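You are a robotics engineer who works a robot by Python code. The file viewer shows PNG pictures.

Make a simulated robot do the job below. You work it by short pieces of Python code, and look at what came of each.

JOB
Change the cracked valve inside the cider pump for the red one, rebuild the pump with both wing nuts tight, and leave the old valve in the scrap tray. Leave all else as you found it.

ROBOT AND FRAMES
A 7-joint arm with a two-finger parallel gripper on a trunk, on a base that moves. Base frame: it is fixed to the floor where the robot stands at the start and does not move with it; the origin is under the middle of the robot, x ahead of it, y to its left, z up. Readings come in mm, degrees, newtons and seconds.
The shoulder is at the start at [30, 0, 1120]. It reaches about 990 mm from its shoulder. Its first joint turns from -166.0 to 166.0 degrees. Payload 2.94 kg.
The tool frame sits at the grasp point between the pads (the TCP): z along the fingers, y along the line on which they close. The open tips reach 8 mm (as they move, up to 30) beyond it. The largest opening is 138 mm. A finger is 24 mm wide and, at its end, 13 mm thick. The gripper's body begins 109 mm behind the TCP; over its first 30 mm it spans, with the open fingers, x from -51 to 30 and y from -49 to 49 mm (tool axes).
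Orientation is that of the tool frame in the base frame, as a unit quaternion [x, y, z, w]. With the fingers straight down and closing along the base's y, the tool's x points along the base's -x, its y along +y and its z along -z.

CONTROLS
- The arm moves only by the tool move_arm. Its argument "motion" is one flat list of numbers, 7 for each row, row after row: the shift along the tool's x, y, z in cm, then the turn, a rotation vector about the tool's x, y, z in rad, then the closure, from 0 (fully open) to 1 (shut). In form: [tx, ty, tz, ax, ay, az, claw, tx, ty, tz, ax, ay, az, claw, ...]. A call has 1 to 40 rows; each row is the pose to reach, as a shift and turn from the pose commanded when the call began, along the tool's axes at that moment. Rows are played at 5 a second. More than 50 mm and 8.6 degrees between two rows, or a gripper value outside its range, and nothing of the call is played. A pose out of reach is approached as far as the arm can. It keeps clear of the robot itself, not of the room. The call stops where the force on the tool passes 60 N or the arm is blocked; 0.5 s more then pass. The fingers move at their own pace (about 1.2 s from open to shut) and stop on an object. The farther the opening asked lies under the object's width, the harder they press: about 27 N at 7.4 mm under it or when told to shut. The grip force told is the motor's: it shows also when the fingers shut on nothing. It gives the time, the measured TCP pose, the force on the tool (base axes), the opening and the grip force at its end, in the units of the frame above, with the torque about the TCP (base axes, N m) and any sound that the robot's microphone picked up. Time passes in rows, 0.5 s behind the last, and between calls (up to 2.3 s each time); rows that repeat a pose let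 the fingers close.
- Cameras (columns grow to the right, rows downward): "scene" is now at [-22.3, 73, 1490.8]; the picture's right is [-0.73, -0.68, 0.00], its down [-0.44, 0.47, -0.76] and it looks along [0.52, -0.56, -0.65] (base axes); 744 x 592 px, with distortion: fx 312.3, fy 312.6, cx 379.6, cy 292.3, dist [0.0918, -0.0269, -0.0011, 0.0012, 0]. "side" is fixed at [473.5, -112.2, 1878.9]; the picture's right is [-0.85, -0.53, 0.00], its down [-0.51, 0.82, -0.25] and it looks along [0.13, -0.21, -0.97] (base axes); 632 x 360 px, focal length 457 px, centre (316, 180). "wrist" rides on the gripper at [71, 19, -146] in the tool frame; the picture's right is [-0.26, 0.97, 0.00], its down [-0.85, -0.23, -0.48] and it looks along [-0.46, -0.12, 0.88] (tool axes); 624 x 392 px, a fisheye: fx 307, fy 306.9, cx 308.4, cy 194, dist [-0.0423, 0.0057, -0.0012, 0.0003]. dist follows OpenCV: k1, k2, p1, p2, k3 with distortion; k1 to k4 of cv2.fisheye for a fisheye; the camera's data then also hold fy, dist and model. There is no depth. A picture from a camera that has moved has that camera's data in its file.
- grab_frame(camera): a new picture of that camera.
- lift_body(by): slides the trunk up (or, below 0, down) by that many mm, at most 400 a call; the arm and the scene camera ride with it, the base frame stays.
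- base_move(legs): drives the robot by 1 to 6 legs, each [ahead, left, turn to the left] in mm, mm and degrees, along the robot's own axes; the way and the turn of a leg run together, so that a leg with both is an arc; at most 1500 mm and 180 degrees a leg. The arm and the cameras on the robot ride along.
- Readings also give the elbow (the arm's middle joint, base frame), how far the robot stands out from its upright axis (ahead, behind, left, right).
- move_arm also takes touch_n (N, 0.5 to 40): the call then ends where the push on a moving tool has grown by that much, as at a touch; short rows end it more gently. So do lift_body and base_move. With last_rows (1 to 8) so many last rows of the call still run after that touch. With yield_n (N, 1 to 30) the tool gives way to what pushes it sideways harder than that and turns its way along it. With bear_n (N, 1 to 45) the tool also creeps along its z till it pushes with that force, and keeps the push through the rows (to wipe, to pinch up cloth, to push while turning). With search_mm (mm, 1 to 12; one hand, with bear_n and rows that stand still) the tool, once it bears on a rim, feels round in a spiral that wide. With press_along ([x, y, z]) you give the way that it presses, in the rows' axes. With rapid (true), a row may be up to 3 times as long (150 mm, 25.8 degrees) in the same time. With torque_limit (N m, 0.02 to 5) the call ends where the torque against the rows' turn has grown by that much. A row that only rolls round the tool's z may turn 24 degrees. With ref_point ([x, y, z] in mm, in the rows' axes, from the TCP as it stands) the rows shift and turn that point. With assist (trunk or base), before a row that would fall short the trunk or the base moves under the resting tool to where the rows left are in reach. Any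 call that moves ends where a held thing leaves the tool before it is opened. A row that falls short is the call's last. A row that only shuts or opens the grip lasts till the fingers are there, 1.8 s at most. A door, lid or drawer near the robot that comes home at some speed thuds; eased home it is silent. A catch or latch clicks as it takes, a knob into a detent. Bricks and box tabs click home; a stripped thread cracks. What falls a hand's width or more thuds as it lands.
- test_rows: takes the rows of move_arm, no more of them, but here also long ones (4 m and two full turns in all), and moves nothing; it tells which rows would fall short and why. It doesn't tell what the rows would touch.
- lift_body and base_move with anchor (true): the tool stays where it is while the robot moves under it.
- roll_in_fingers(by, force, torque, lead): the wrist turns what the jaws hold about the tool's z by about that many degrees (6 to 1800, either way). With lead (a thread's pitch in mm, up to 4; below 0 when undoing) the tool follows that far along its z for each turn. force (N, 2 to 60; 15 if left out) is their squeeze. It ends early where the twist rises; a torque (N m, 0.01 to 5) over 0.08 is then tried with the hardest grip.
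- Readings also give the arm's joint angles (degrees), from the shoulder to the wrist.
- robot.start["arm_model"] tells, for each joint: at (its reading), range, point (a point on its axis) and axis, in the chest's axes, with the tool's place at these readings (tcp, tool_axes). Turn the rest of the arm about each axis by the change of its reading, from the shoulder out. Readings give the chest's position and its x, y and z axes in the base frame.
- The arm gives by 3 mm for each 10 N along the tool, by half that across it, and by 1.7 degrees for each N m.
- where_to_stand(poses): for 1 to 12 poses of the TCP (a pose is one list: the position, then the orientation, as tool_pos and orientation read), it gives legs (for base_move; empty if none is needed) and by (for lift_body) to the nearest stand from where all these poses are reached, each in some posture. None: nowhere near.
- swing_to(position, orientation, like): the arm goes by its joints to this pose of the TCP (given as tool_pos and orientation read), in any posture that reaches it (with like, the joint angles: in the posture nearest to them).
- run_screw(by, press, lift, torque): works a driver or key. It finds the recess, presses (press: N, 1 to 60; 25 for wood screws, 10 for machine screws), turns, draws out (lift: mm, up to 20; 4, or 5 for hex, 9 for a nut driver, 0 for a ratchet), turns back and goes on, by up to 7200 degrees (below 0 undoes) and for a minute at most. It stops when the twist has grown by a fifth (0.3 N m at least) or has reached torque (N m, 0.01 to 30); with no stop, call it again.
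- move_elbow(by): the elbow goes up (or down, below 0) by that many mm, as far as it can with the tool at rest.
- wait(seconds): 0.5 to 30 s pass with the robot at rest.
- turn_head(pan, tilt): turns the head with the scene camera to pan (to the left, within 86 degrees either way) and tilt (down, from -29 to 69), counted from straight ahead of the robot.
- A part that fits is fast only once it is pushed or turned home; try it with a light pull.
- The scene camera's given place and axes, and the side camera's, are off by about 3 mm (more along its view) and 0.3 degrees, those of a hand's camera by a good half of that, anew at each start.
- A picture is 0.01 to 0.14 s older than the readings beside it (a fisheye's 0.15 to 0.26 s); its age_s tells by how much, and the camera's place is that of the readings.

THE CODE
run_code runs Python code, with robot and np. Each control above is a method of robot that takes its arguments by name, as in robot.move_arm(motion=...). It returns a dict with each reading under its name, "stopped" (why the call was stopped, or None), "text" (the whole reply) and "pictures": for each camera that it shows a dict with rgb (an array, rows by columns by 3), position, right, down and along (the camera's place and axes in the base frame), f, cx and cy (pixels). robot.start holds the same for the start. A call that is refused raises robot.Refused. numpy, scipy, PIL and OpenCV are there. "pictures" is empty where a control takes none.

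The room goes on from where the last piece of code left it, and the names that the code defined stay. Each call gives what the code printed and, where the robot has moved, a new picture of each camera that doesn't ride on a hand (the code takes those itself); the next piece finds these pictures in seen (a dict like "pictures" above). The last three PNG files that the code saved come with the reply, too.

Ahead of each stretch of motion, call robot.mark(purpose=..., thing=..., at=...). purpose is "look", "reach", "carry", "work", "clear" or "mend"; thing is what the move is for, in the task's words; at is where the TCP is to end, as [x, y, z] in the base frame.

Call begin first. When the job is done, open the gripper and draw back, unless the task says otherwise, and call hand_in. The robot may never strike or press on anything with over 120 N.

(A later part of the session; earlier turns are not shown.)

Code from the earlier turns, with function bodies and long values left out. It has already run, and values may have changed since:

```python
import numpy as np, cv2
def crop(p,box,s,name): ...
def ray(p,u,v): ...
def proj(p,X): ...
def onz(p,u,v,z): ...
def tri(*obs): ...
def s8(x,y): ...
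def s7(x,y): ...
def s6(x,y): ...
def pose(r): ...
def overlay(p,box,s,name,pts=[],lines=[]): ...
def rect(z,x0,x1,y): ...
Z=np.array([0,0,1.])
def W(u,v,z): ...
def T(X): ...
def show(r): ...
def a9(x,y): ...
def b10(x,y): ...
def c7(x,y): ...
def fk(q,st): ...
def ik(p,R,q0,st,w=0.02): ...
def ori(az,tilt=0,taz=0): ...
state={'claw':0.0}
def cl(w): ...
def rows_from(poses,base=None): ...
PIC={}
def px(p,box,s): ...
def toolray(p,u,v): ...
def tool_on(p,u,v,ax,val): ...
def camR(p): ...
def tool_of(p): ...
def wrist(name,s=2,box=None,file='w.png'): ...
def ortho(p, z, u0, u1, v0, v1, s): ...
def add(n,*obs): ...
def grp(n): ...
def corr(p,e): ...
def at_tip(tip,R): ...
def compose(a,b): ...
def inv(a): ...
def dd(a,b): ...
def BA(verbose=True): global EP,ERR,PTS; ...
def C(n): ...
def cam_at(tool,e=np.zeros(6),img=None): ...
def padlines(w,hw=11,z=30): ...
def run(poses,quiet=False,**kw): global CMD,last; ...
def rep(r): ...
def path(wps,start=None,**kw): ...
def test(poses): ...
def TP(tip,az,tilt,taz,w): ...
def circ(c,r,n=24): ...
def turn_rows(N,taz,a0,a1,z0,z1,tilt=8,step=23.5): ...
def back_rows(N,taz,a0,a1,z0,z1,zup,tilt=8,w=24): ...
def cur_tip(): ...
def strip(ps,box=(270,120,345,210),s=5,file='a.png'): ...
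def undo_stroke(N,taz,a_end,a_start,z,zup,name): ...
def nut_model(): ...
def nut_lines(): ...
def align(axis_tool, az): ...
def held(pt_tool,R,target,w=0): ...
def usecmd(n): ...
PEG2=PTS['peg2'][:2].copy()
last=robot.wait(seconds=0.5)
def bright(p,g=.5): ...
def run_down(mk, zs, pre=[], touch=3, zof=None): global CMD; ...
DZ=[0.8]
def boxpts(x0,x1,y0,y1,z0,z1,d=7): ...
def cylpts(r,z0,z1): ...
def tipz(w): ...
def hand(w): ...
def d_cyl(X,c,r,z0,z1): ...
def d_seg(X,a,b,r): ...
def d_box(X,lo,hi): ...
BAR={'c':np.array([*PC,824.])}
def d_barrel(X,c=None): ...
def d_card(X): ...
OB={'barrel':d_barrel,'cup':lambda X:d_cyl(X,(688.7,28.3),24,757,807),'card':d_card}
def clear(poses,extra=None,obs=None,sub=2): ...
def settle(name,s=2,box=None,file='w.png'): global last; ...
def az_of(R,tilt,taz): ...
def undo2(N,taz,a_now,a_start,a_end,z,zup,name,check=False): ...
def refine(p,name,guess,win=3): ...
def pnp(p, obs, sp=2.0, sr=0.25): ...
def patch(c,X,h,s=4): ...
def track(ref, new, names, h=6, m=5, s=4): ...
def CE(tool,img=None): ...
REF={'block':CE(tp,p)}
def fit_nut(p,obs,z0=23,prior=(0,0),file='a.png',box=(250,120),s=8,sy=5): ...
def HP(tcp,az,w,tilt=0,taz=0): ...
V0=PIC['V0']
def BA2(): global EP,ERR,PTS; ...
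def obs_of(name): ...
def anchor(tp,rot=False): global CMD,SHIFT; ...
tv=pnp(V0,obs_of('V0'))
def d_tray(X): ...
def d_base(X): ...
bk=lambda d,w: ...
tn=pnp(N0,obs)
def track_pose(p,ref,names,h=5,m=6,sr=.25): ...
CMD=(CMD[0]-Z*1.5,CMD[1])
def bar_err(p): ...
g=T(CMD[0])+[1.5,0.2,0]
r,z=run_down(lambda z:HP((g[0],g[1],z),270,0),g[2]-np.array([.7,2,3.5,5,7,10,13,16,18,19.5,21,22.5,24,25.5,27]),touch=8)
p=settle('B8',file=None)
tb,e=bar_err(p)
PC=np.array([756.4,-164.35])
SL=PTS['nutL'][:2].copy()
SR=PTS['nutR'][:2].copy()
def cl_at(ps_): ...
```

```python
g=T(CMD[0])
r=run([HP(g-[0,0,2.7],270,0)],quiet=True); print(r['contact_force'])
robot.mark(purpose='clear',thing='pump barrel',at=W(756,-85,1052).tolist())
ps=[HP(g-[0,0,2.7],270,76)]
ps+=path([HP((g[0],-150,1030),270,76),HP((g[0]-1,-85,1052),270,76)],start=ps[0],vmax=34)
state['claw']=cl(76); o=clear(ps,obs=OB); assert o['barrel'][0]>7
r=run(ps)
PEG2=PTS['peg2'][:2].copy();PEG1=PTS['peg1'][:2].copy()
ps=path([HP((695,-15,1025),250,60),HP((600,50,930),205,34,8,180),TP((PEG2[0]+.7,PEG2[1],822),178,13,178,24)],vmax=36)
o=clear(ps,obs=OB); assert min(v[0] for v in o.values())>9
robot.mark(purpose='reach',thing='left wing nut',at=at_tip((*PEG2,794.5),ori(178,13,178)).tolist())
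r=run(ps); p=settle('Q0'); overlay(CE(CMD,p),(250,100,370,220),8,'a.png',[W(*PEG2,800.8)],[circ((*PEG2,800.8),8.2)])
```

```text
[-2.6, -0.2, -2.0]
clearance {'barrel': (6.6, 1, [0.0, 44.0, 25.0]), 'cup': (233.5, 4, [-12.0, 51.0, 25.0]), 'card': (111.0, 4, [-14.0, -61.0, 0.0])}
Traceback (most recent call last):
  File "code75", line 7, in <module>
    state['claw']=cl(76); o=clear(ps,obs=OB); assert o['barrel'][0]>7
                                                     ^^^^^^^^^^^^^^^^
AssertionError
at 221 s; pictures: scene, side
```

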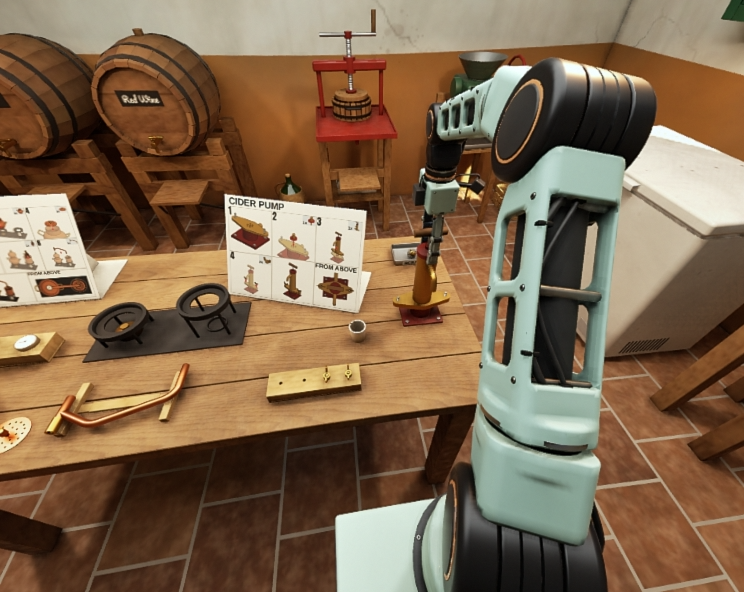

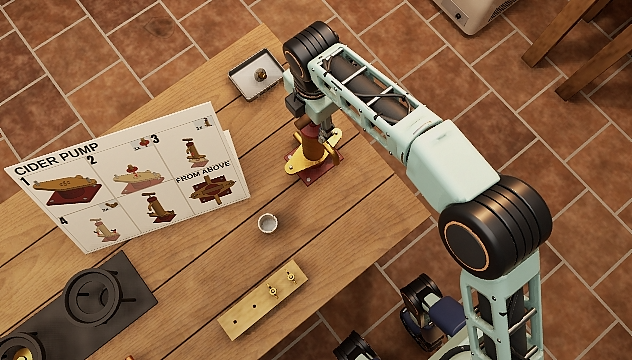

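```python
r=run(ps)
PEG2=PTS['peg2'][:2].copy();PEG1=PTS['peg1'][:2].copy()
ps=path([HP((695,-15,1025),250,60),HP((600,50,930),205,34,8,180),TP((PEG2[0]+.7,PEG2[1],822),178,13,178,24)],vmax=36)
o=clear(ps,obs=OB); assert min(v[0] for v in o.values())>9
robot.mark(purpose='reach',thing='left wing nut',at=at_tip((*PEG2,794.5),ori(178,13,178)).tolist())
r=run(ps); p=settle('Q0'); overlay(CE(CMD,p),(250,100,370,220),8,'a.png',[W(*PEG2,800.8)],[circ((*PEG2,800.8),8.2)])
```

```text
t 224.2 stop None | tip [ 755.2  -85.4 1021. ] az -89.9 z [-0.  0. -1.] | meas-cmd [ 0.1 -0.5 -1. ] [0.  0.3 0.1] | F [ 0.6 -0.2  0. ] M [-0.01  0.01 -0.01] w 75.6 g 0.0 q7 -83.5
clearance {'barrel': (37.8, 1, [14.0, -37.0, -7.0]), 'cup': (90.1, 11, [-12.0, -27.0, 30.0]), 'card': (113.2, 1, [-14.0, -60.0, 0.0])}
t 227.2 stop None | tip [556.4  61.9 822.1] az 178.2 z [ 0.23 -0.01 -0.97] | meas-cmd [-1.5 -3.5  0.1] [ 0.1 -0.2  0.2] | F [-0.   0.3  0.3] M [-0.01 -0.   -0.03] w 23.5 g 0.1 q7 37.4
at 228 s; pictures: scene, side, w.png, a.png
```

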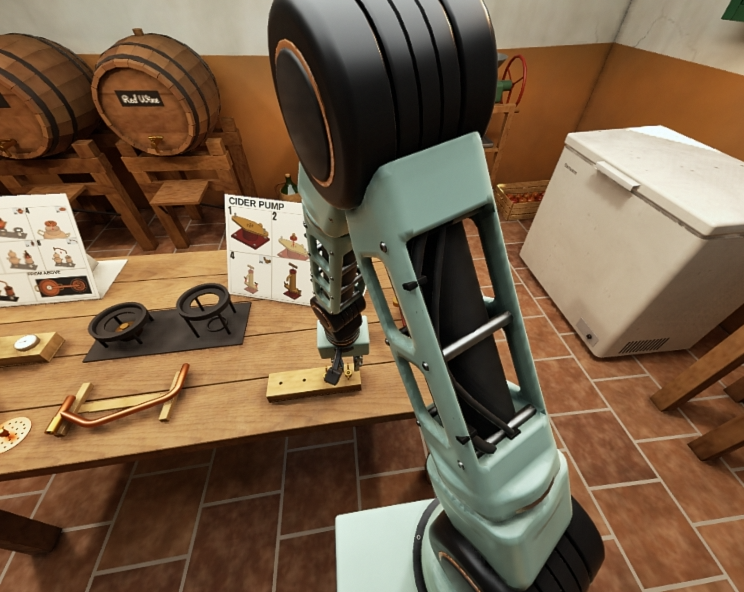

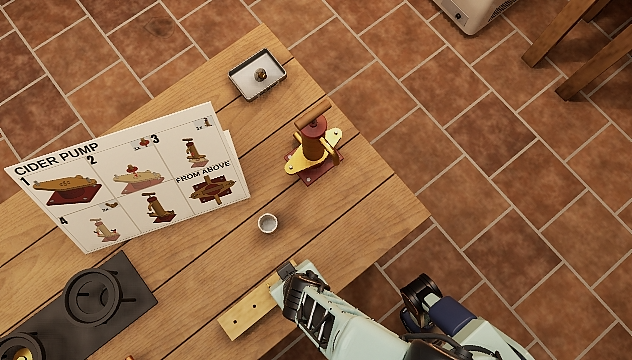

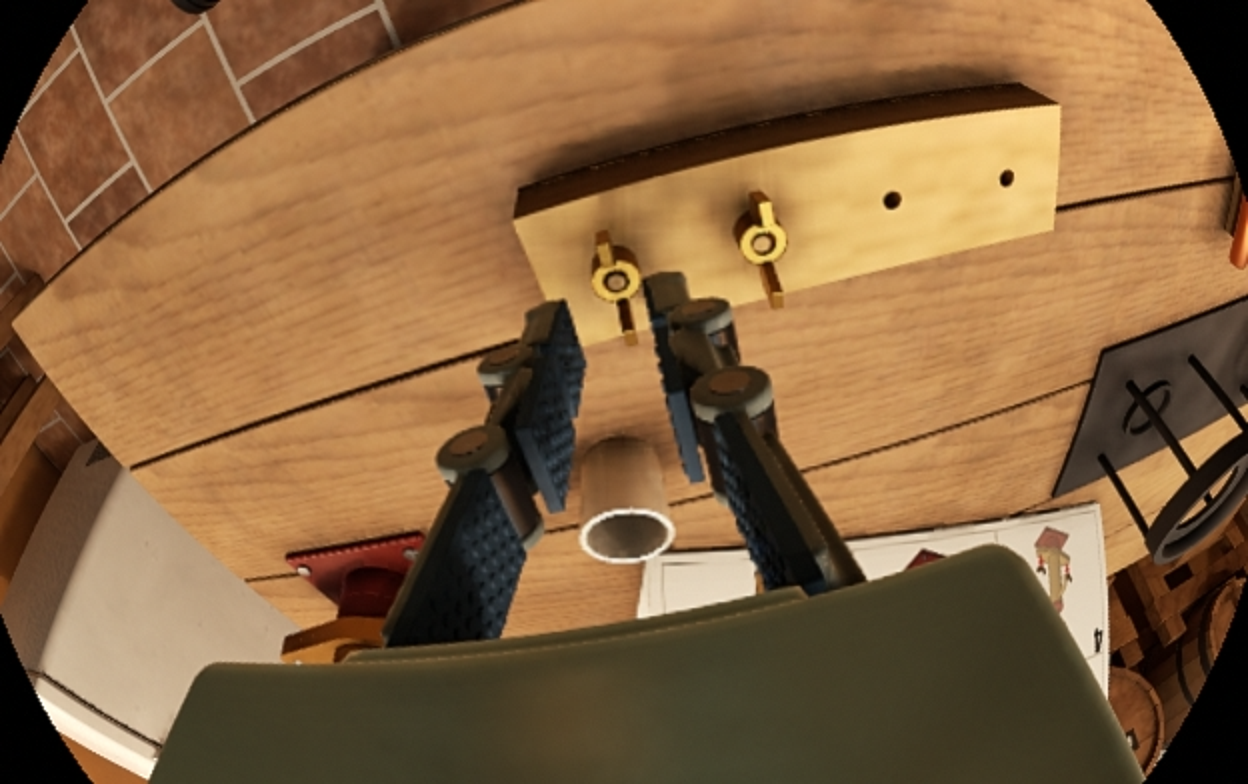

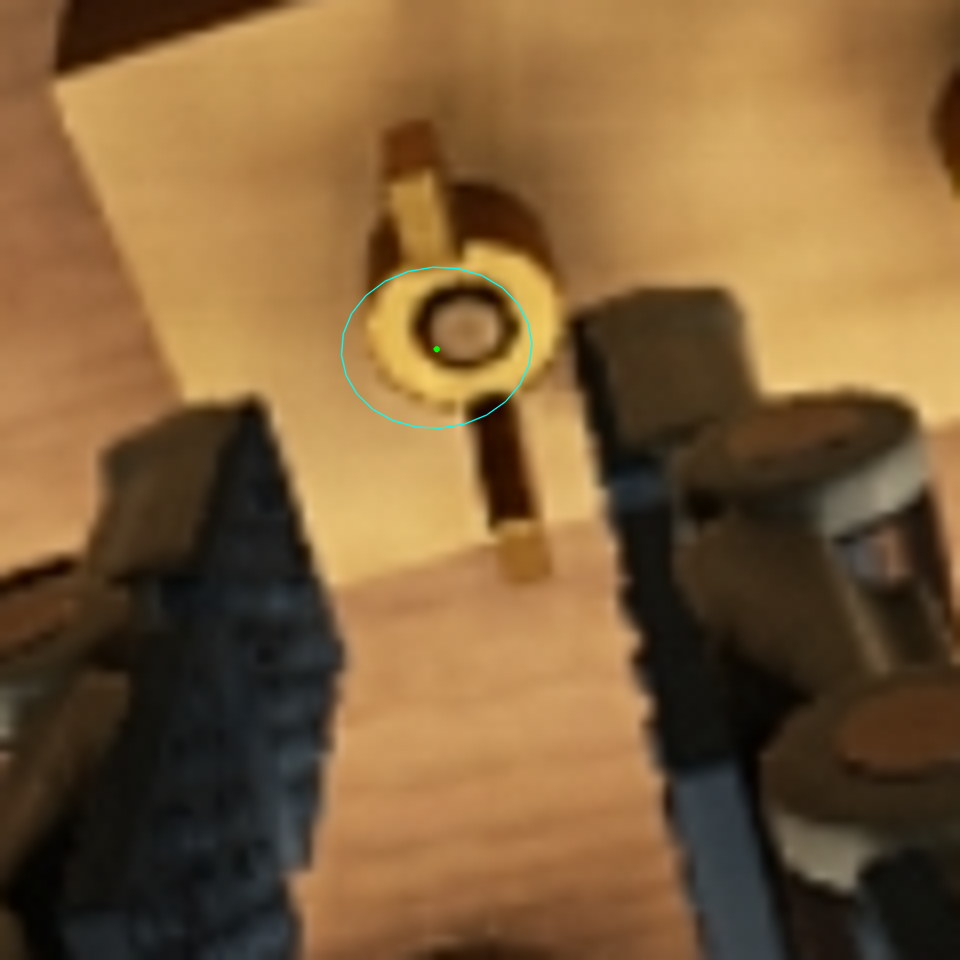

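```python
k=px(p,(250,100),8);k2=px(p,(0,0),2)
tq=track_pose(p,REF['block'],['c2','c3','hole','peg1','peg2'],h=5,m=6)
tq2=pnp(p,[('c2',k(54,80)),('peg2',k(466,328)),('hole',k2(892,200.5)),('c3',k2(1060,104)),('c4',k2(1054,230)),('peg1',k2(763,243.5)),('cup',k2(627,535)),('bolt3',k2(303,571))],sp=3)
anchor(tq2)
hub=T(onz(*px(CE(tq2,p),(250,100),8)(466,326),800.8))[:2]; print(hub)
gp=lambda z,w:TP((hub[0]+.7,hub[1],z),178,13,178,w)
r=run([gp(812,23),gp(804,22),gp(799,22),gp(796.5,22),gp(794.8,22)],touch_n=3)
p=settle('Q1',file=None); crop(p,(250,120,370,240),8,'a.png')
tq=track_pose(p,CE(tq2,PIC['Q0']),['c2','c3','c4','hole','peg1'],h=5,m=5); print('tips',T(tq[0]+tq[1].apply([0,0,30])))
```

```text
pnp shift [ 1.07 -2.63  0.45] rot [ 0.01 -0.    0.3 ] res px [0.4 0.4 0.5 0.3 1.5]
pnp shift [ 0.54 -3.38  1.08] rot [0.1  0.04 0.2 ] res px [0.3 0.6 0.4 0.3 0.3 0.2 1.3 0.6]
anchored by [ 0.54 -3.38  1.08] reading-cmd [-1.99 -0.46 -0.81]
[556.84  65.  ]
t 229.2 stop None | tip [555.2  65.2 792.3] az 178.3 z [ 0.22 -0.01 -0.97] | meas-cmd [-2.3  0.1 -2.5] [0.1 0.  0.3] | F [ 0.2  0.6 -0.2] M [-0.01 -0.01 -0.01] w 21.6 g 0.0 q7 38.2
pnp shift [-0.69  0.68  0.6 ] rot [0.03 0.03 0.2 ] res px [0.1 0.1 0.1 0.1 0.2]
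tips [556.84  65.72 795.4 ]
at 230 s; pictures: scene, side, a.png
```

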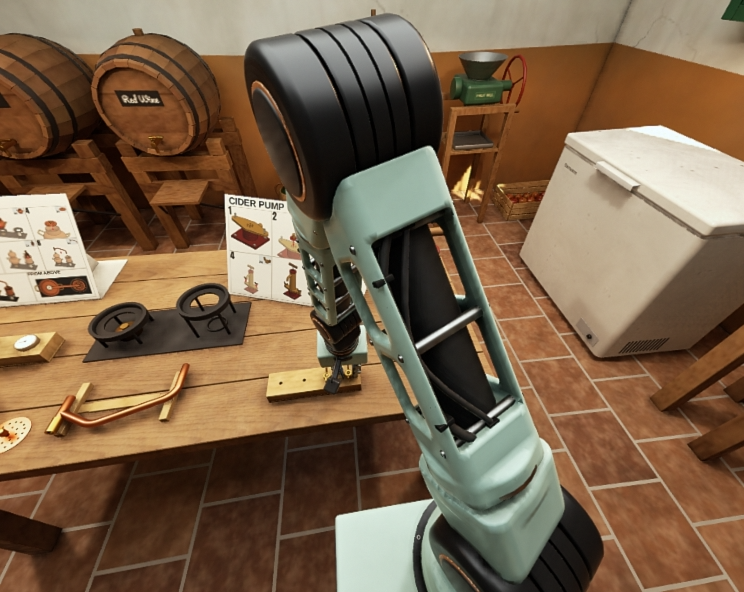

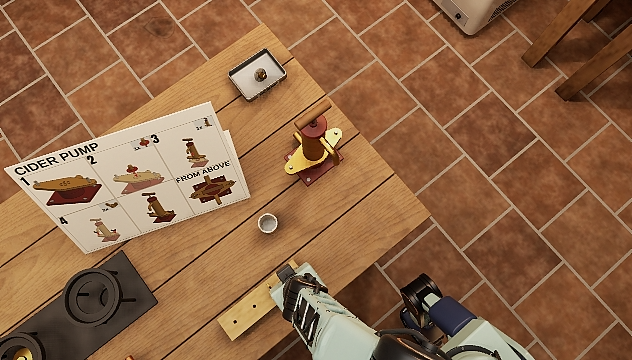

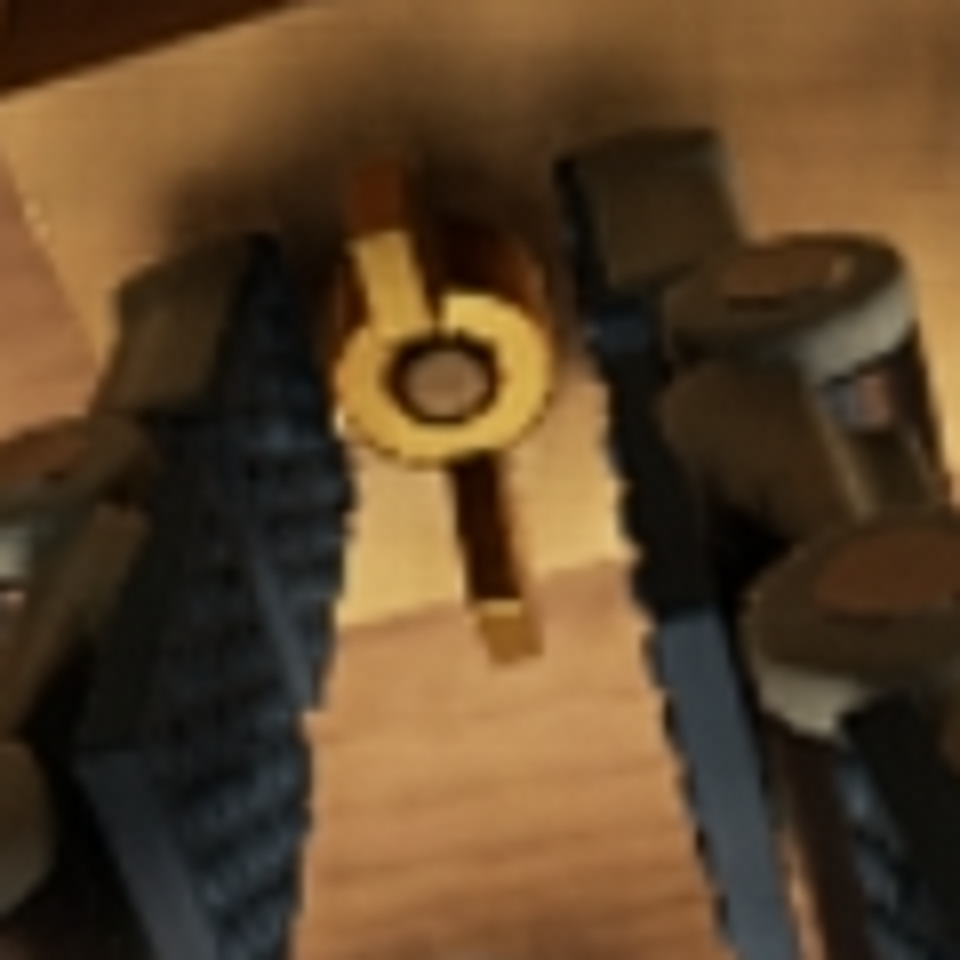

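```python
anchor(tq)
r=run([gp(795,20),gp(795,0),gp(795,0),gp(795,0)])
assert 15<r['gripper_width']<18
pg=wrist('Q2',file=None); pg['cmd']=CMD
tg=track_pose(pg,CE(tq2,PIC['Q0']),['c2','c3','c4','hole','peg1'],h=5,m=5); print('tips',T(tg[0]+tg[1].apply([0,0,30])))
robot.mark(purpose='carry',thing='left wing nut',at=at_tip((*SL,834),ori(150,13,150)).tolist())
r=run([gp(z,0) for z in (797,800.5,804,808,812)],touch_n=10)
assert r['stopped'] is None
pl=wrist('Q3',file=None); strip([pg,pl],(250,120,370,240),7,'a.png')
```

```text
anchored by [-0.69  0.68  0.6 ] reading-cmd [-1.77 -0.62 -3.03]
t 231.0 stop None | tip [557.8  64.2 792. ] az 178.3 z [ 0.23 -0.01 -0.97] | meas-cmd [ 0.2 -0.8 -3. ] [-0.  -0.1  0.3] | F [ 1.2 -0.4  0.1] M [-0.02 -0.04  0.01] w 17.1 g 26.9 q7 38.1
    mean force [0.88, -0.75, -0.42]
pnp shift [ 1.34 -0.23 -0.72] rot [-0.  -0.   0.2] res px [0.1 0.1 0.1 0.1 0.1]
tips [558.89  64.79 794.28]
t 232.5 stop None | tip [556.8  65.3 810.4] az 178.3 z [ 0.22 -0.01 -0.97] | meas-cmd [-0.7  0.2 -1.6] [0.1 0.  0.3] | F [ 0.7 -0.5 -1. ] M [-0.01  0.02 -0.01] w 17.1 g 26.9 q7 37.7
at 233 s; pictures: scene, side, a.png
```

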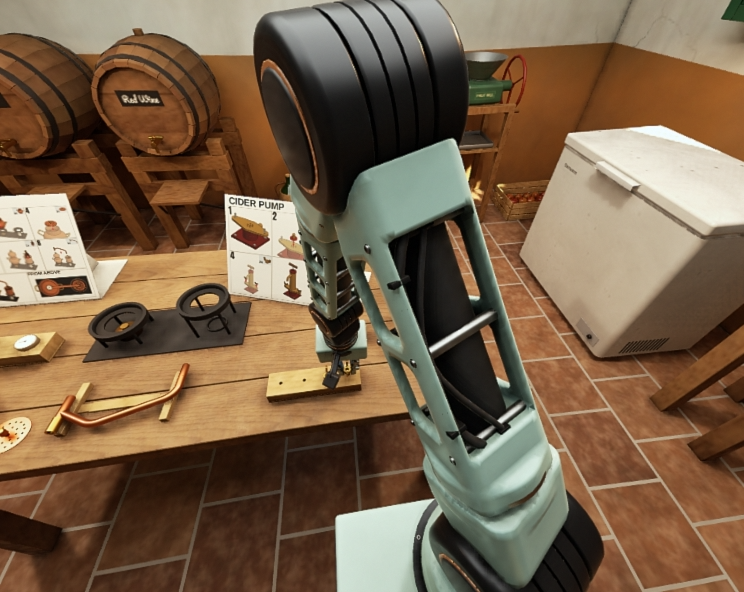

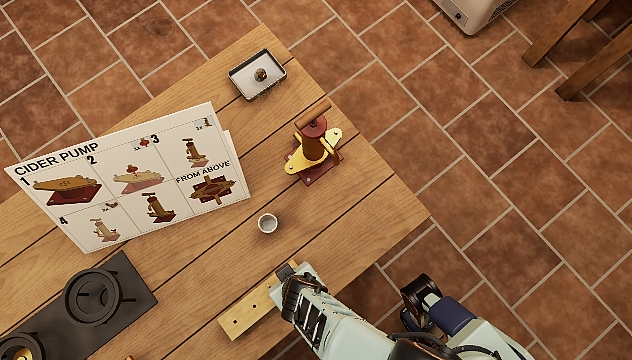

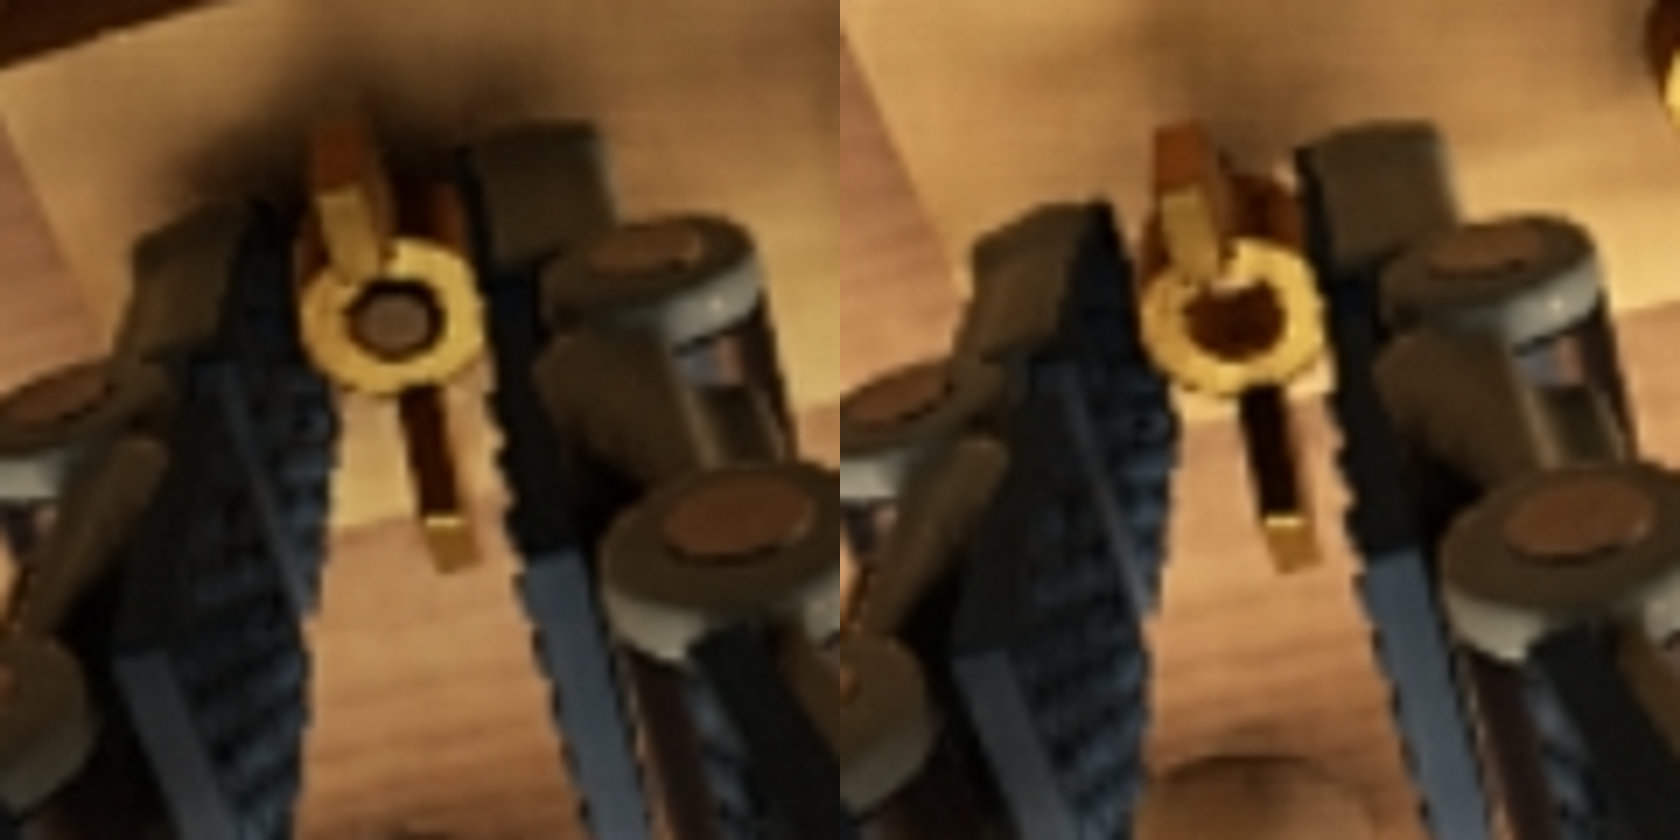

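```python
def inhand(tg,pg,uv):
    top=onz(CE(tg,pg),*uv,800.8); b=top-Z*10
    return tg[1].inv().apply(top-tg[0]),tg[1].inv().apply(b-tg[0])
top,bot=inhand(tg,pg,(250+394/7-.5,120+317/7-.5)); print(top,bot)
NP=lambda N,z,a,w=0,t=13:held(bot,ori(a,t,a),(N[0],N[1],z),w)
ps=path([NP((580,45),838,175),NP((670,-35),858,162),NP((738,-78),854,152),NP(SL,840.5,150)],vmax=34)
o=clear(ps,obs=OB); assert min(v[0] for v in o.values())>8
r=run(ps); p=settle('S0')
overlay(CE(CMD,p),(180,60,440,260),4,'a.png',[W(*PTS[n]) for n in('bolt1','bolt2','bolt3','nutL','nutR')])
```

```text
[ 0.66  0.09 23.16] [ 2.91  0.09 32.9 ]
clearance {'barrel': (8.0, 9, [-51.0, -18.0, -166.0]), 'cup': (56.3, 5, [0.0, 19.0, 30.0]), 'card': (93.1, 9, [-14.0, 29.0, 5.0])}
Traceback (most recent call last):
  File "code79", line 8, in <module>
    o=clear(ps,obs=OB); assert min(v[0] for v in o.values())>8
                               ^^^^^^^^^^^^^^^^^^^^^^^^^^^^^^^
AssertionError
at 233 s; pictures: none, as the robot has not moved
```

```python
A0=140
ps=path([NP((580,45),838,172),NP((670,-30),856,155),NP((738,-74),851,143),NP(SL,840.5,A0)],vmax=34)
o=clear(ps,obs=OB); assert min(v[0] for v in o.values())>10
r=run(ps); p=settle('S0')
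overlay(CE(CMD,p),(180,60,440,260),4,'a.png',[W(*PTS[n]) for n in('bolt1','bolt2','bolt3','nutL','nutR')])
```

```text
clearance {'barrel': (9.3, 9, [-51.0, -18.0, -166.0]), 'cup': (52.7, 5, [12.0, 19.0, 30.0]), 'card': (92.1, 8, [-7.0, 29.0, 5.0])}
Traceback (most recent call last):
  File "code80", line 4, in <module>
    o=clear(ps,obs=OB); assert min(v[0] for v in o.values())>10
                               ^^^^^^^^^^^^^^^^^^^^^^^^^^^^^^^^
AssertionError
at 233 s; pictures: none, as the robot has not moved
```

```python
r=run(ps); p=settle('S0')
overlay(CE(CMD,p),(180,60,440,260),4,'a.png',[W(*PTS[n]) for n in('bolt1','bolt2','bolt3','nutL','nutR')])
```

```text
t 234.8 stop None | tip [757.5 -96.6 840.6] az 139.9 z [ 0.17 -0.14 -0.97] | meas-cmd [-1.  -0.8 -3.4] [ 0.1 -0.1 -0.1] | F [ 0.  -0.4 -0.1] M [-0.03 -0.    0.  ] w 17.1 g 27.2 q7 41.8
at 235 s; pictures: scene, side, w.png, a.png
```

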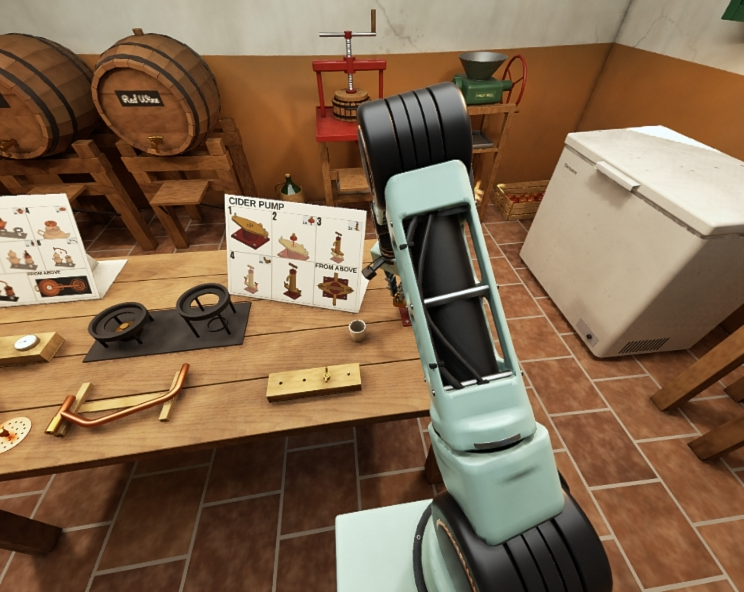

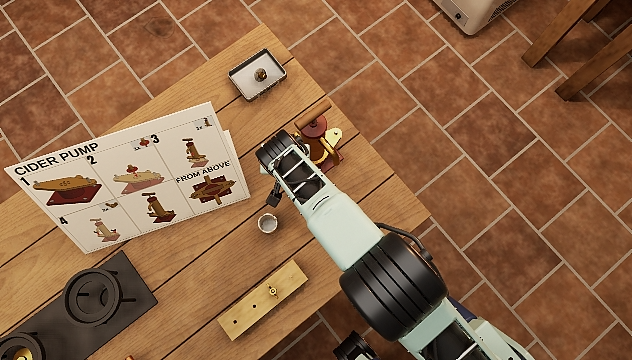

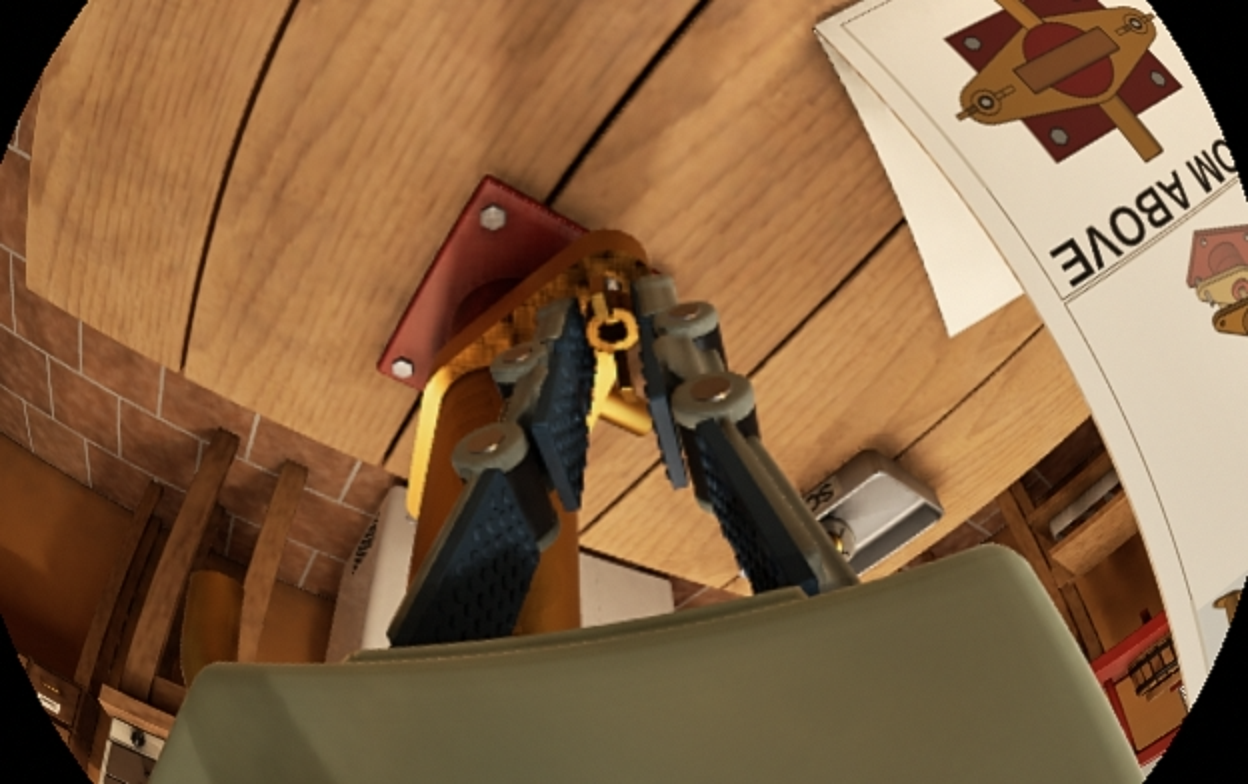

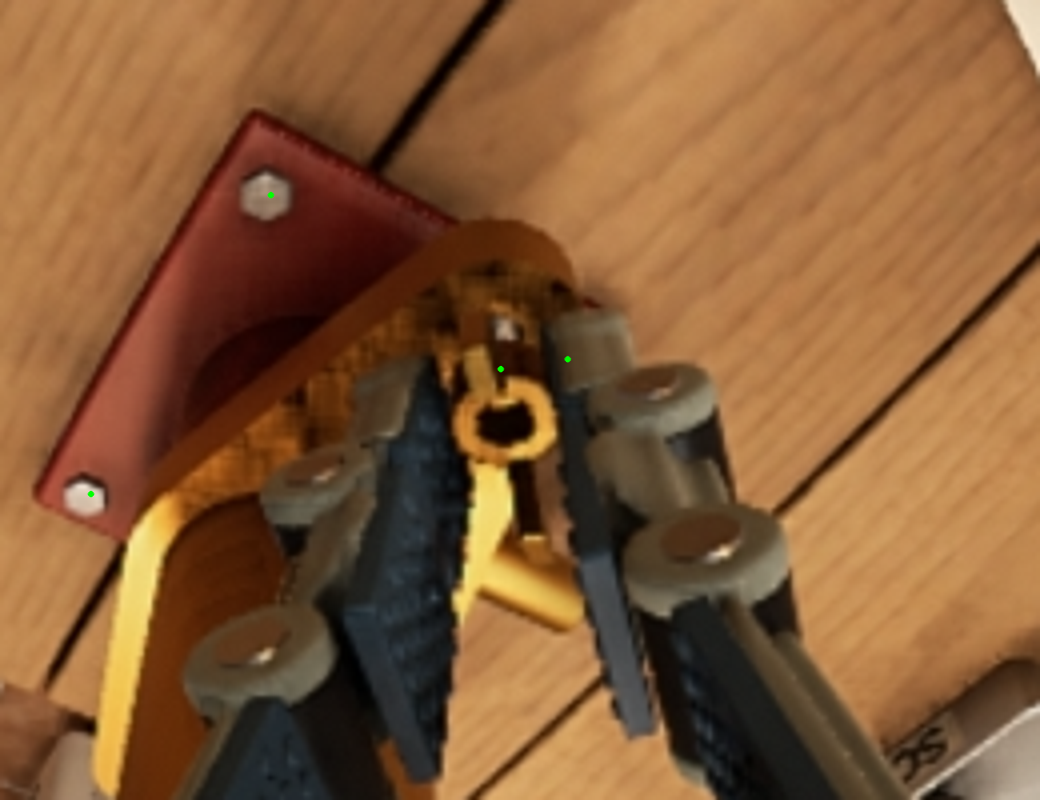

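```python
k=px(p,(180,60),4);k2=px(p,(0,0),2)
# card corner from two earlier views
cq=CE(tv,V0); c6=C('L6')
CARD=T(tri((cq,959/2-.5,325/2-.5),(c6,893/2-.5,343/2-.5),(C('Lfree'),881/2-.5,331/2-.5),(CE(tn,PIC['N0']),285/2-.5,569/2-.5))[0]); print(CARD); PTS['cardc']=CARD
ob=track(REF['pump'],CE(CMD,p),['bolt1','bolt3'],h=5.5,m=5); print([(n,np.round(q[1:],1)) for n,q in ob],k(266,195)[1:],k(84,497)[1:])
ts=pnp(p,ob+[('cardc',k2(814,28)),('tcorner',k2(27,288))],sp=3,sr=.2)
print('bore bottom',T(ts[0]+ts[1].apply(bot)),'stud',PTS['nutL'])
c=CE(ts,bright(p,.6))
overlay(c,(280,120,335,190),14,'a.png',[],[circ((*SL,z),3) for z in(825.9,835.9)]+[circ((*SL,825.9),16,48),circ(T(ts[0]+ts[1].apply(bot)),4.3),circ(T(ts[0]+ts[1].apply(top)),4.3)])
```

```text
[777.08  23.56 762.3 ]
[('bolt1', array([245.8, 108.6])), ('bolt3', array([200.8, 184.1]))] (246.0, 108.25) (200.5, 183.75)
pnp shift [ 0.96 -0.1  -2.5 ] rot [-0.03 -0.01 -0.19] res px [0.3 0.3 0.2 0.6]
bore bottom [757.8  -94.57 838.  ] stud [756.84 -94.44 835.83]
at 235 s; pictures: a.png
```

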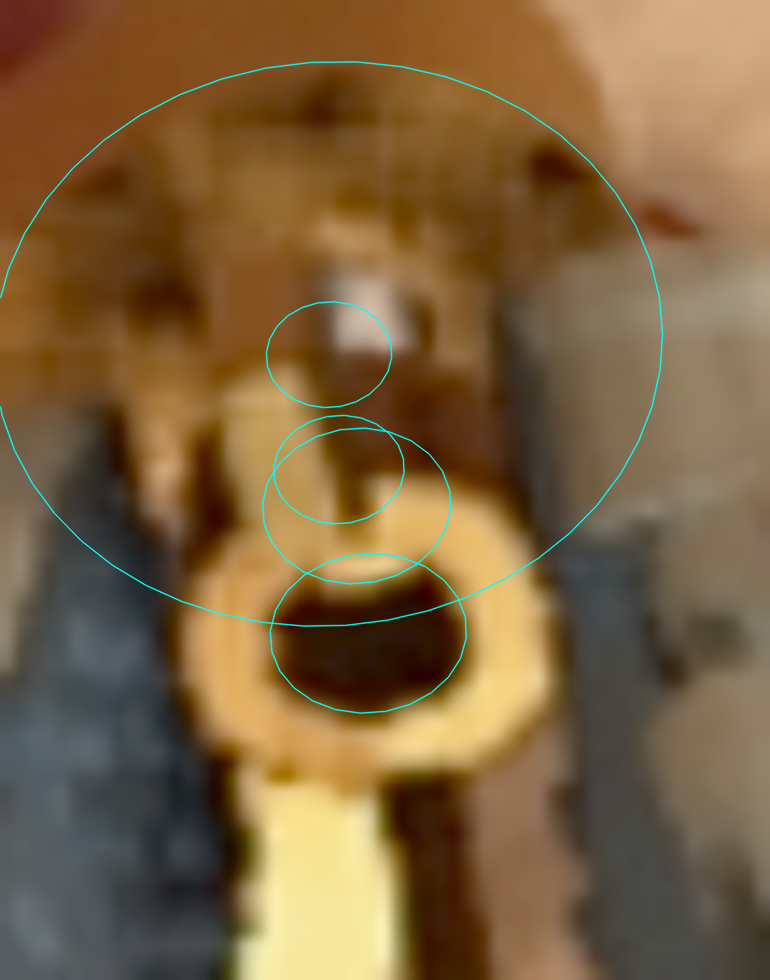

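```python
anchor(ts); SLt=np.array([757.15,-94.2])
r,z=run_down(lambda z:NP(SLt,z,A0),[837.3,836,834.5,833,831.5,830,828.5,827,825.5],touch=3.5)
p=settle('S1',file=None); print(last['mean force']); crop(bright(p,.7),(270,125,345,215),10,'a.png')
def pump_pose(p,names=('bolt1','bolt3'),ref=None,extra=[]):
    ob=track(ref or REF['pump'],CE(p['cmd'],p),list(names),h=5.5,m=5); return pnp(p,ob+extra,sp=2,sr=.15)
RS=CE(ts,PIC['S0'])
t_=pump_pose(p,['bolt1','bolt3','cardc','tcorner'],RS); print('bore bottom',T(t_[0]+t_[1].apply(bot)))
```

```text
anchored by [ 0.96 -0.1  -2.5 ] reading-cmd [-1.99 -0.26 -0.61]
t 237.3 stop stopped in row 8: the force on the tool changed by as much as was asked; the commanded pose now lies on the row's line, as far along as the tool got | tip [756.5 -97.3 832.5] az 140.1 z [ 0.18 -0.14 -0.97] | meas-cmd [-2.3 -1.7 -0.6] [ 0.1 -0.2  0.1] | F [-0.8 -0.1  0.7] M [-0.04  0.03  0.02] w 17.1 g 27.0 q7 42.0
    stopped in row 8 the force on the tool changed by as much as was asked; the commanded pose now lies on the row's line, as far along as the tool got
   z reached 829.6
[-0.48, -1.08, 0.36]
pnp shift [-0.09  0.15  1.63] rot [-0.05  0.06 -0.13] res px [0.  0.1 0.1 0.3]
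bore bottom [757.01 -94.08 831.23]
at 238 s; pictures: scene, side, a.png
```

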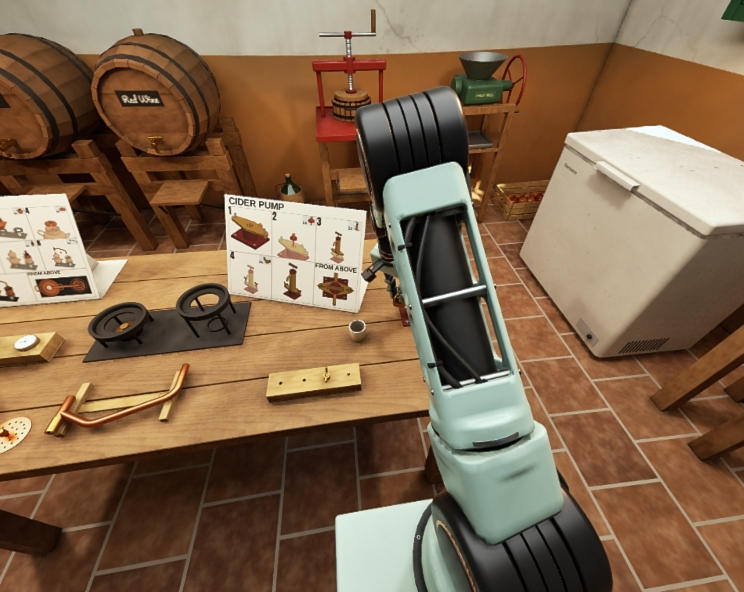

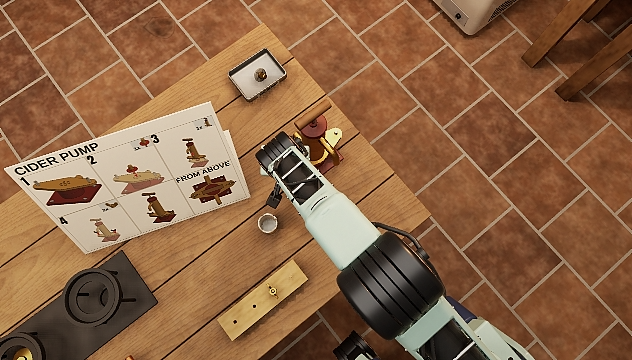

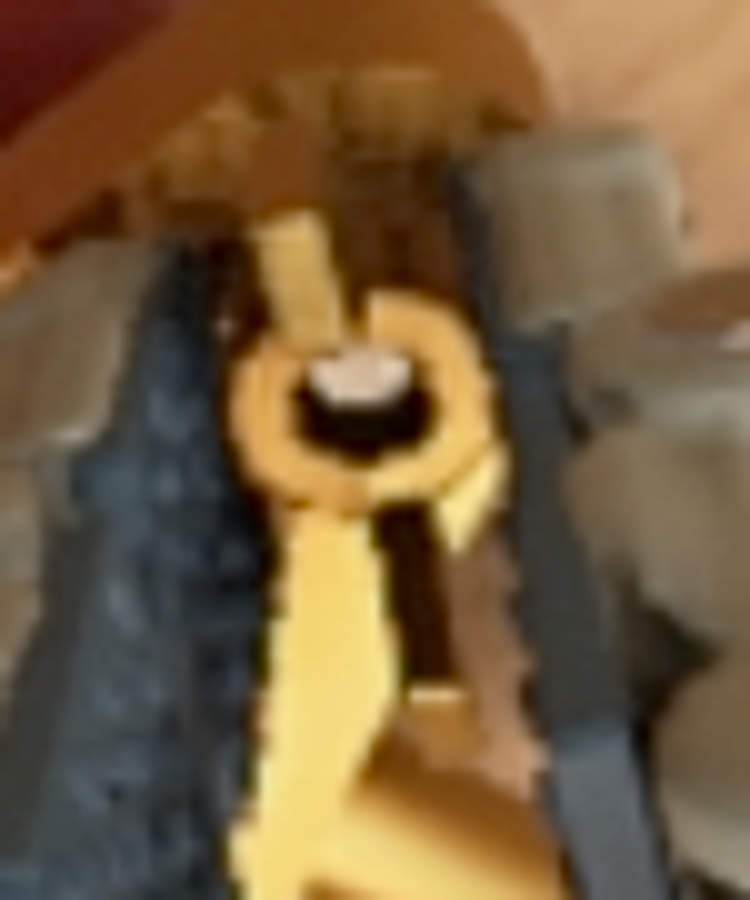

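```python
z0=z
robot.mark(purpose='work',thing='left wing nut',at=NP(SLt,z0,48)[0].tolist())
azs=np.linspace(A0,48,13)
ps=[NP(SLt,z0-1.2-.3*i/12,a) for i,a in enumerate(azs)]
o=clear(ps,obs=OB); assert min(v[0] for v in o.values())>9
r=run(ps,torque_limit=0.25)
p=wrist('S2',file=None)
assert r['stopped'] is None
r=run([NP(SLt,z0+2,48)]*3)
p2=wrist('S3',file=None); p2['cmd']=CMD
strip([bright(x,.7) for x in(PIC['S1'],p,p2)],s=6)
```

```text
clearance {'barrel': (15.9, 1, [-51.0, -18.0, -166.0]), 'cup': (94.5, 12, [14.0, -29.0, 5.0]), 'card': (14.0, 13, [98.0, 42.0, -138.0])}
t 240.8 stop None | tip [753.1 -96.8 832.1] az 48.1 z [-0.15 -0.17 -0.97] | meas-cmd [-2.4 -1.   0.5] [-0.1  0.2  0.1] | F [-0.3 -4.   2.1] M [-0.1   0.1   0.06] w 17.1 g 27.1 q7 121.0
t 241.5 stop None | tip [753.1 -96.8 832.1] az 48.1 z [-0.15 -0.17 -0.97] | meas-cmd [-2.4 -1.  -3. ] [-0.1  0.2  0.1] | F [ 0.2 -5.1 -6.5] M [-0.07  0.05  0.03] w 17.1 g 27.4 q7 121.0
    mean force [-1.53, -4.41, -5.04]
at 242 s; pictures: scene, side, a.png
```

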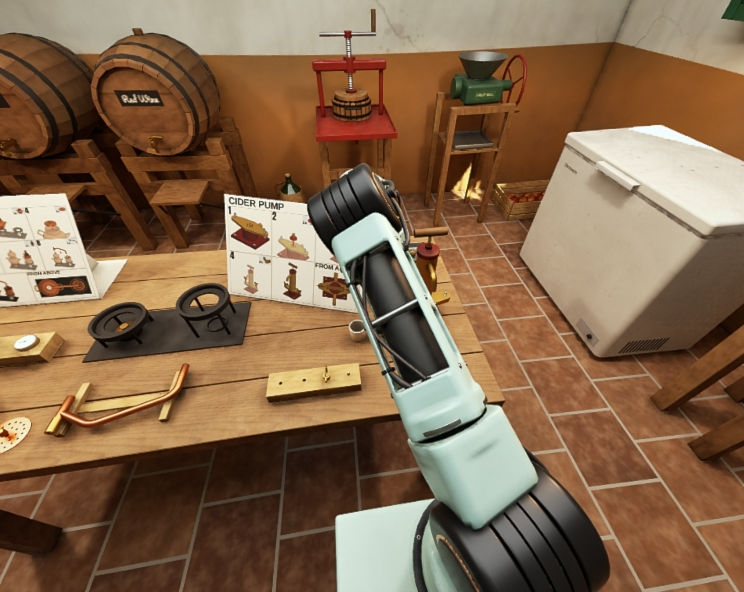

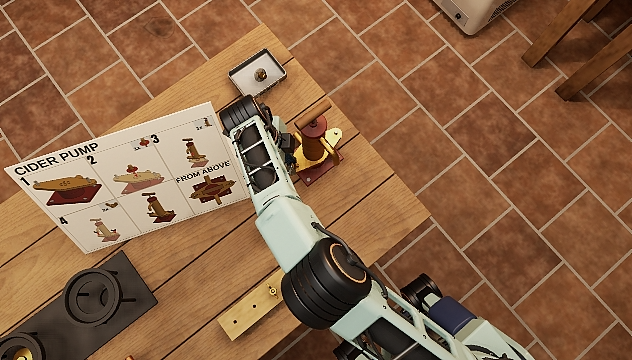

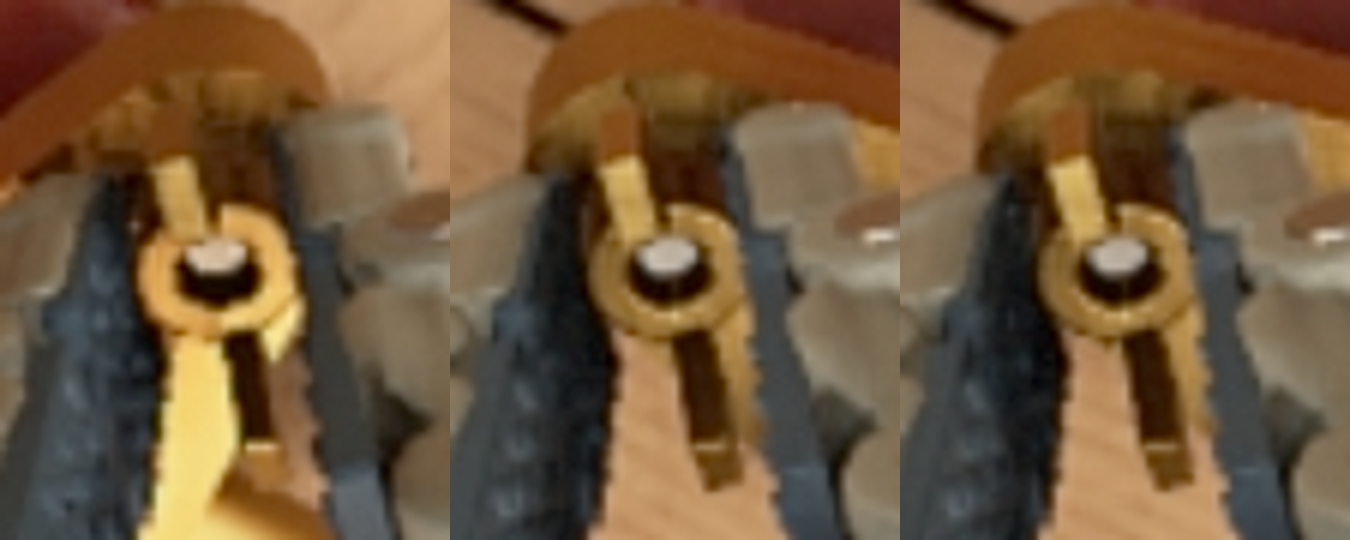

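```python
CMD=(CMD[0]+Z*1.2,CMD[1])
NL=np.array([757.1,-95.1])
def first_back(N,taz,a0,t0,a1,z1,zup,w=24):
    # as back_rows, but from the upright-starting lean (t0 toward a0) to the 8 degree outward lean
    s=np.sign(np.sin(np.radians(taz))); c=cur_tip(); up=(N[0],N[1]+s*9,zup); d=np.sign(a1-a0)
    out=[(CMD[0],CMD[1],cl(w))]
    out+=path([TP((N[0],N[1]+s*1.5,c[2]+(zup-c[2])*.6),a0+d*3,(t0+8)/2,a0+((taz-a0+180)%360-180)*.4,w),TP(up,a0+d*8,8,taz,w)],start=out[0],ease=False,wmax=7.8,vmax=14)
    b0,b1=a0+d*8,a1-d*10; n=int(np.ceil(abs(b1-b0)/23.8))
    out+=[TP(up,b0+(b1-b0)*i/n,8,taz,w) for i in range(1,n+1)]
    return out+[TP((N[0],N[1]+s*1.5,z1+(zup-z1)*.65),a1-d*2,8,taz,w),TP((*N,z1+(zup-z1)*.22),a1,8,taz,w),TP((*N,z1),a1,8,taz,w)]
def cw(N,taz,a0,a1,z,name,lim=0.25,step=23.5,dz=-.5):
    r=run(turn_rows(N,taz,a0,a1,z,z+dz,step=step),torque_limit=lim)
    p=wrist(name,file=None); p['cmd']=CMD; return r,p
ps=first_back(NL,90,48,13,213,832.5,853.5)
o=clear(ps,obs=OB); assert min(v[0] for v in o.values())>6
r=run(ps+[TP((*NL,832.5),213,8,90,0)]); pa=wrist('S4',file=None)
assert r['stopped'] is None and 14<r['gripper_width']<19
r,pb=cw(NL,90,213,8,832.5,'S5')
strip([bright(x,.7) for x in(pa,pb)],s=6)
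```

```text
clearance {'barrel': (2.6, 11, [30.0, -44.0, -168.0]), 'cup': (91.2, 13, [-14.0, 35.0, 5.0]), 'card': (15.4, 1, [98.0, 42.0, -138.0])}
Traceback (most recent call last):
  File "code85", line 16, in <module>
    o=clear(ps,obs=OB); assert min(v[0] for v in o.values())>6
                               ^^^^^^^^^^^^^^^^^^^^^^^^^^^^^^^
AssertionError
at 242 s; pictures: none, as the robot has not moved
```

```python
def down_rows(N,taz,a1,d,z1,zup,w,out_):
    s=np.sign(np.sin(np.radians(taz)))
    return [TP((N[0],N[1]+s*3,z1+(zup-z1)*.68),a1-d*2,10,taz,w),TP((N[0],N[1]+s*.3,z1+(zup-z1)*.25),a1,8.5,taz,w),TP((*N,z1),a1,8,taz,w)]
def first_back(N,taz,a0,t0,a1,z1,zup,w=24):
    s=np.sign(np.sin(np.radians(taz))); c=cur_tip(); up=(N[0],N[1]+s*9,zup); d=np.sign(a1-a0)
    out=[(CMD[0],CMD[1],cl(w))]
    out+=path([TP((N[0],N[1]+s*1.5,c[2]+(zup-c[2])*.6),a0+d*3,(t0+10)/2,a0+((taz-a0+180)%360-180)*.4,w),TP(up,a0+d*8,10,taz,w)],start=out[0],ease=False,wmax=7.8,vmax=14)
    b0,b1=a0+d*8,a1-d*10; n=int(np.ceil(abs(b1-b0)/23.8))
    out+=[TP(up,b0+(b1-b0)*i/n,10,taz,w) for i in range(1,n+1)]
    return out+down_rows(N,taz,a1,d,z1,zup,w,9)
def back_rows(N,taz,a0,a1,z0,z1,zup,tilt=8,w=24):
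    s=np.sign(np.sin(np.radians(taz))); d=np.sign(a1-a0); up=(N[0],N[1]+s*9,zup)
    out=[TP((*N,z0),a0,8,taz,w),TP((N[0],N[1]+s*1.5,z0+(zup-z0)*.55),a0+d*4,9,taz,w),TP(up,a0+d*12,10,taz,w)]
    b0,b1=a0+d*12,a1-d*10; n=int(np.ceil(abs(b1-b0)/23.8))
    out+=[TP(up,b0+(b1-b0)*i/n,10,taz,w) for i in range(1,n+1)]
    return out+down_rows(N,taz,a1,d,z1,zup,w,9)
ps=first_back(NL,90,48,13,211,832.5,853)
print([cl_at(x) for x in ps]); print([cl_at(x) for x in turn_rows(NL,90,211,8,832.5,832)])
print('earlier strokes by the same model',[cl_at(TP((757.1,-95+9,858),a,8,90,24)) for a in (188,165,140)],cl_at(TP((757.1,-93.5,851),200,8,90,24)))
```

```text
[15, 13, 19, 16, 17, 17, 16, 20, 23, 19, 11, 7, 10]
[16, 15, 10, 11, 11, 9, 14, 10, 16]
earlier strokes by the same model [17, 15, 9] 7
at 242 s; pictures: none, as the robot has not moved
```

```python
r=run(ps+[TP((*NL,832.5),211,8,90,0)]); pa=wrist('S4',file=None)
assert r['stopped'] is None and 14<r['gripper_width']<19
r,pb=cw(NL,90,211,8,832.5,'S5')
strip([bright(x,.7) for x in(pa,pb)],s=6)
```

```text
t 246.3 stop None | tip [756.7 -95.9 831.5] az -149.2 z [ 0.   -0.14 -0.99] | meas-cmd [-0.4 -0.8 -1. ] [ 0.1 -0.   0. ] | F [ 0.7 -0.3  0.5] M [0.08 0.02 0.  ] w 16.9 g 26.4 q7 -21.4
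t 248.6 stop None | tip [753.9 -95.5 831.8] az 7.7 z [-0.01 -0.13 -0.99] | meas-cmd [-3.1 -0.5 -0.2] [ 0.3  0.2 -0.2] | F [-2.4 -1.2  0.7] M [0.29 0.17 0.05] w 16.9 g 27.1 q7 151.8
at 249 s; pictures: scene, side, a.png
```

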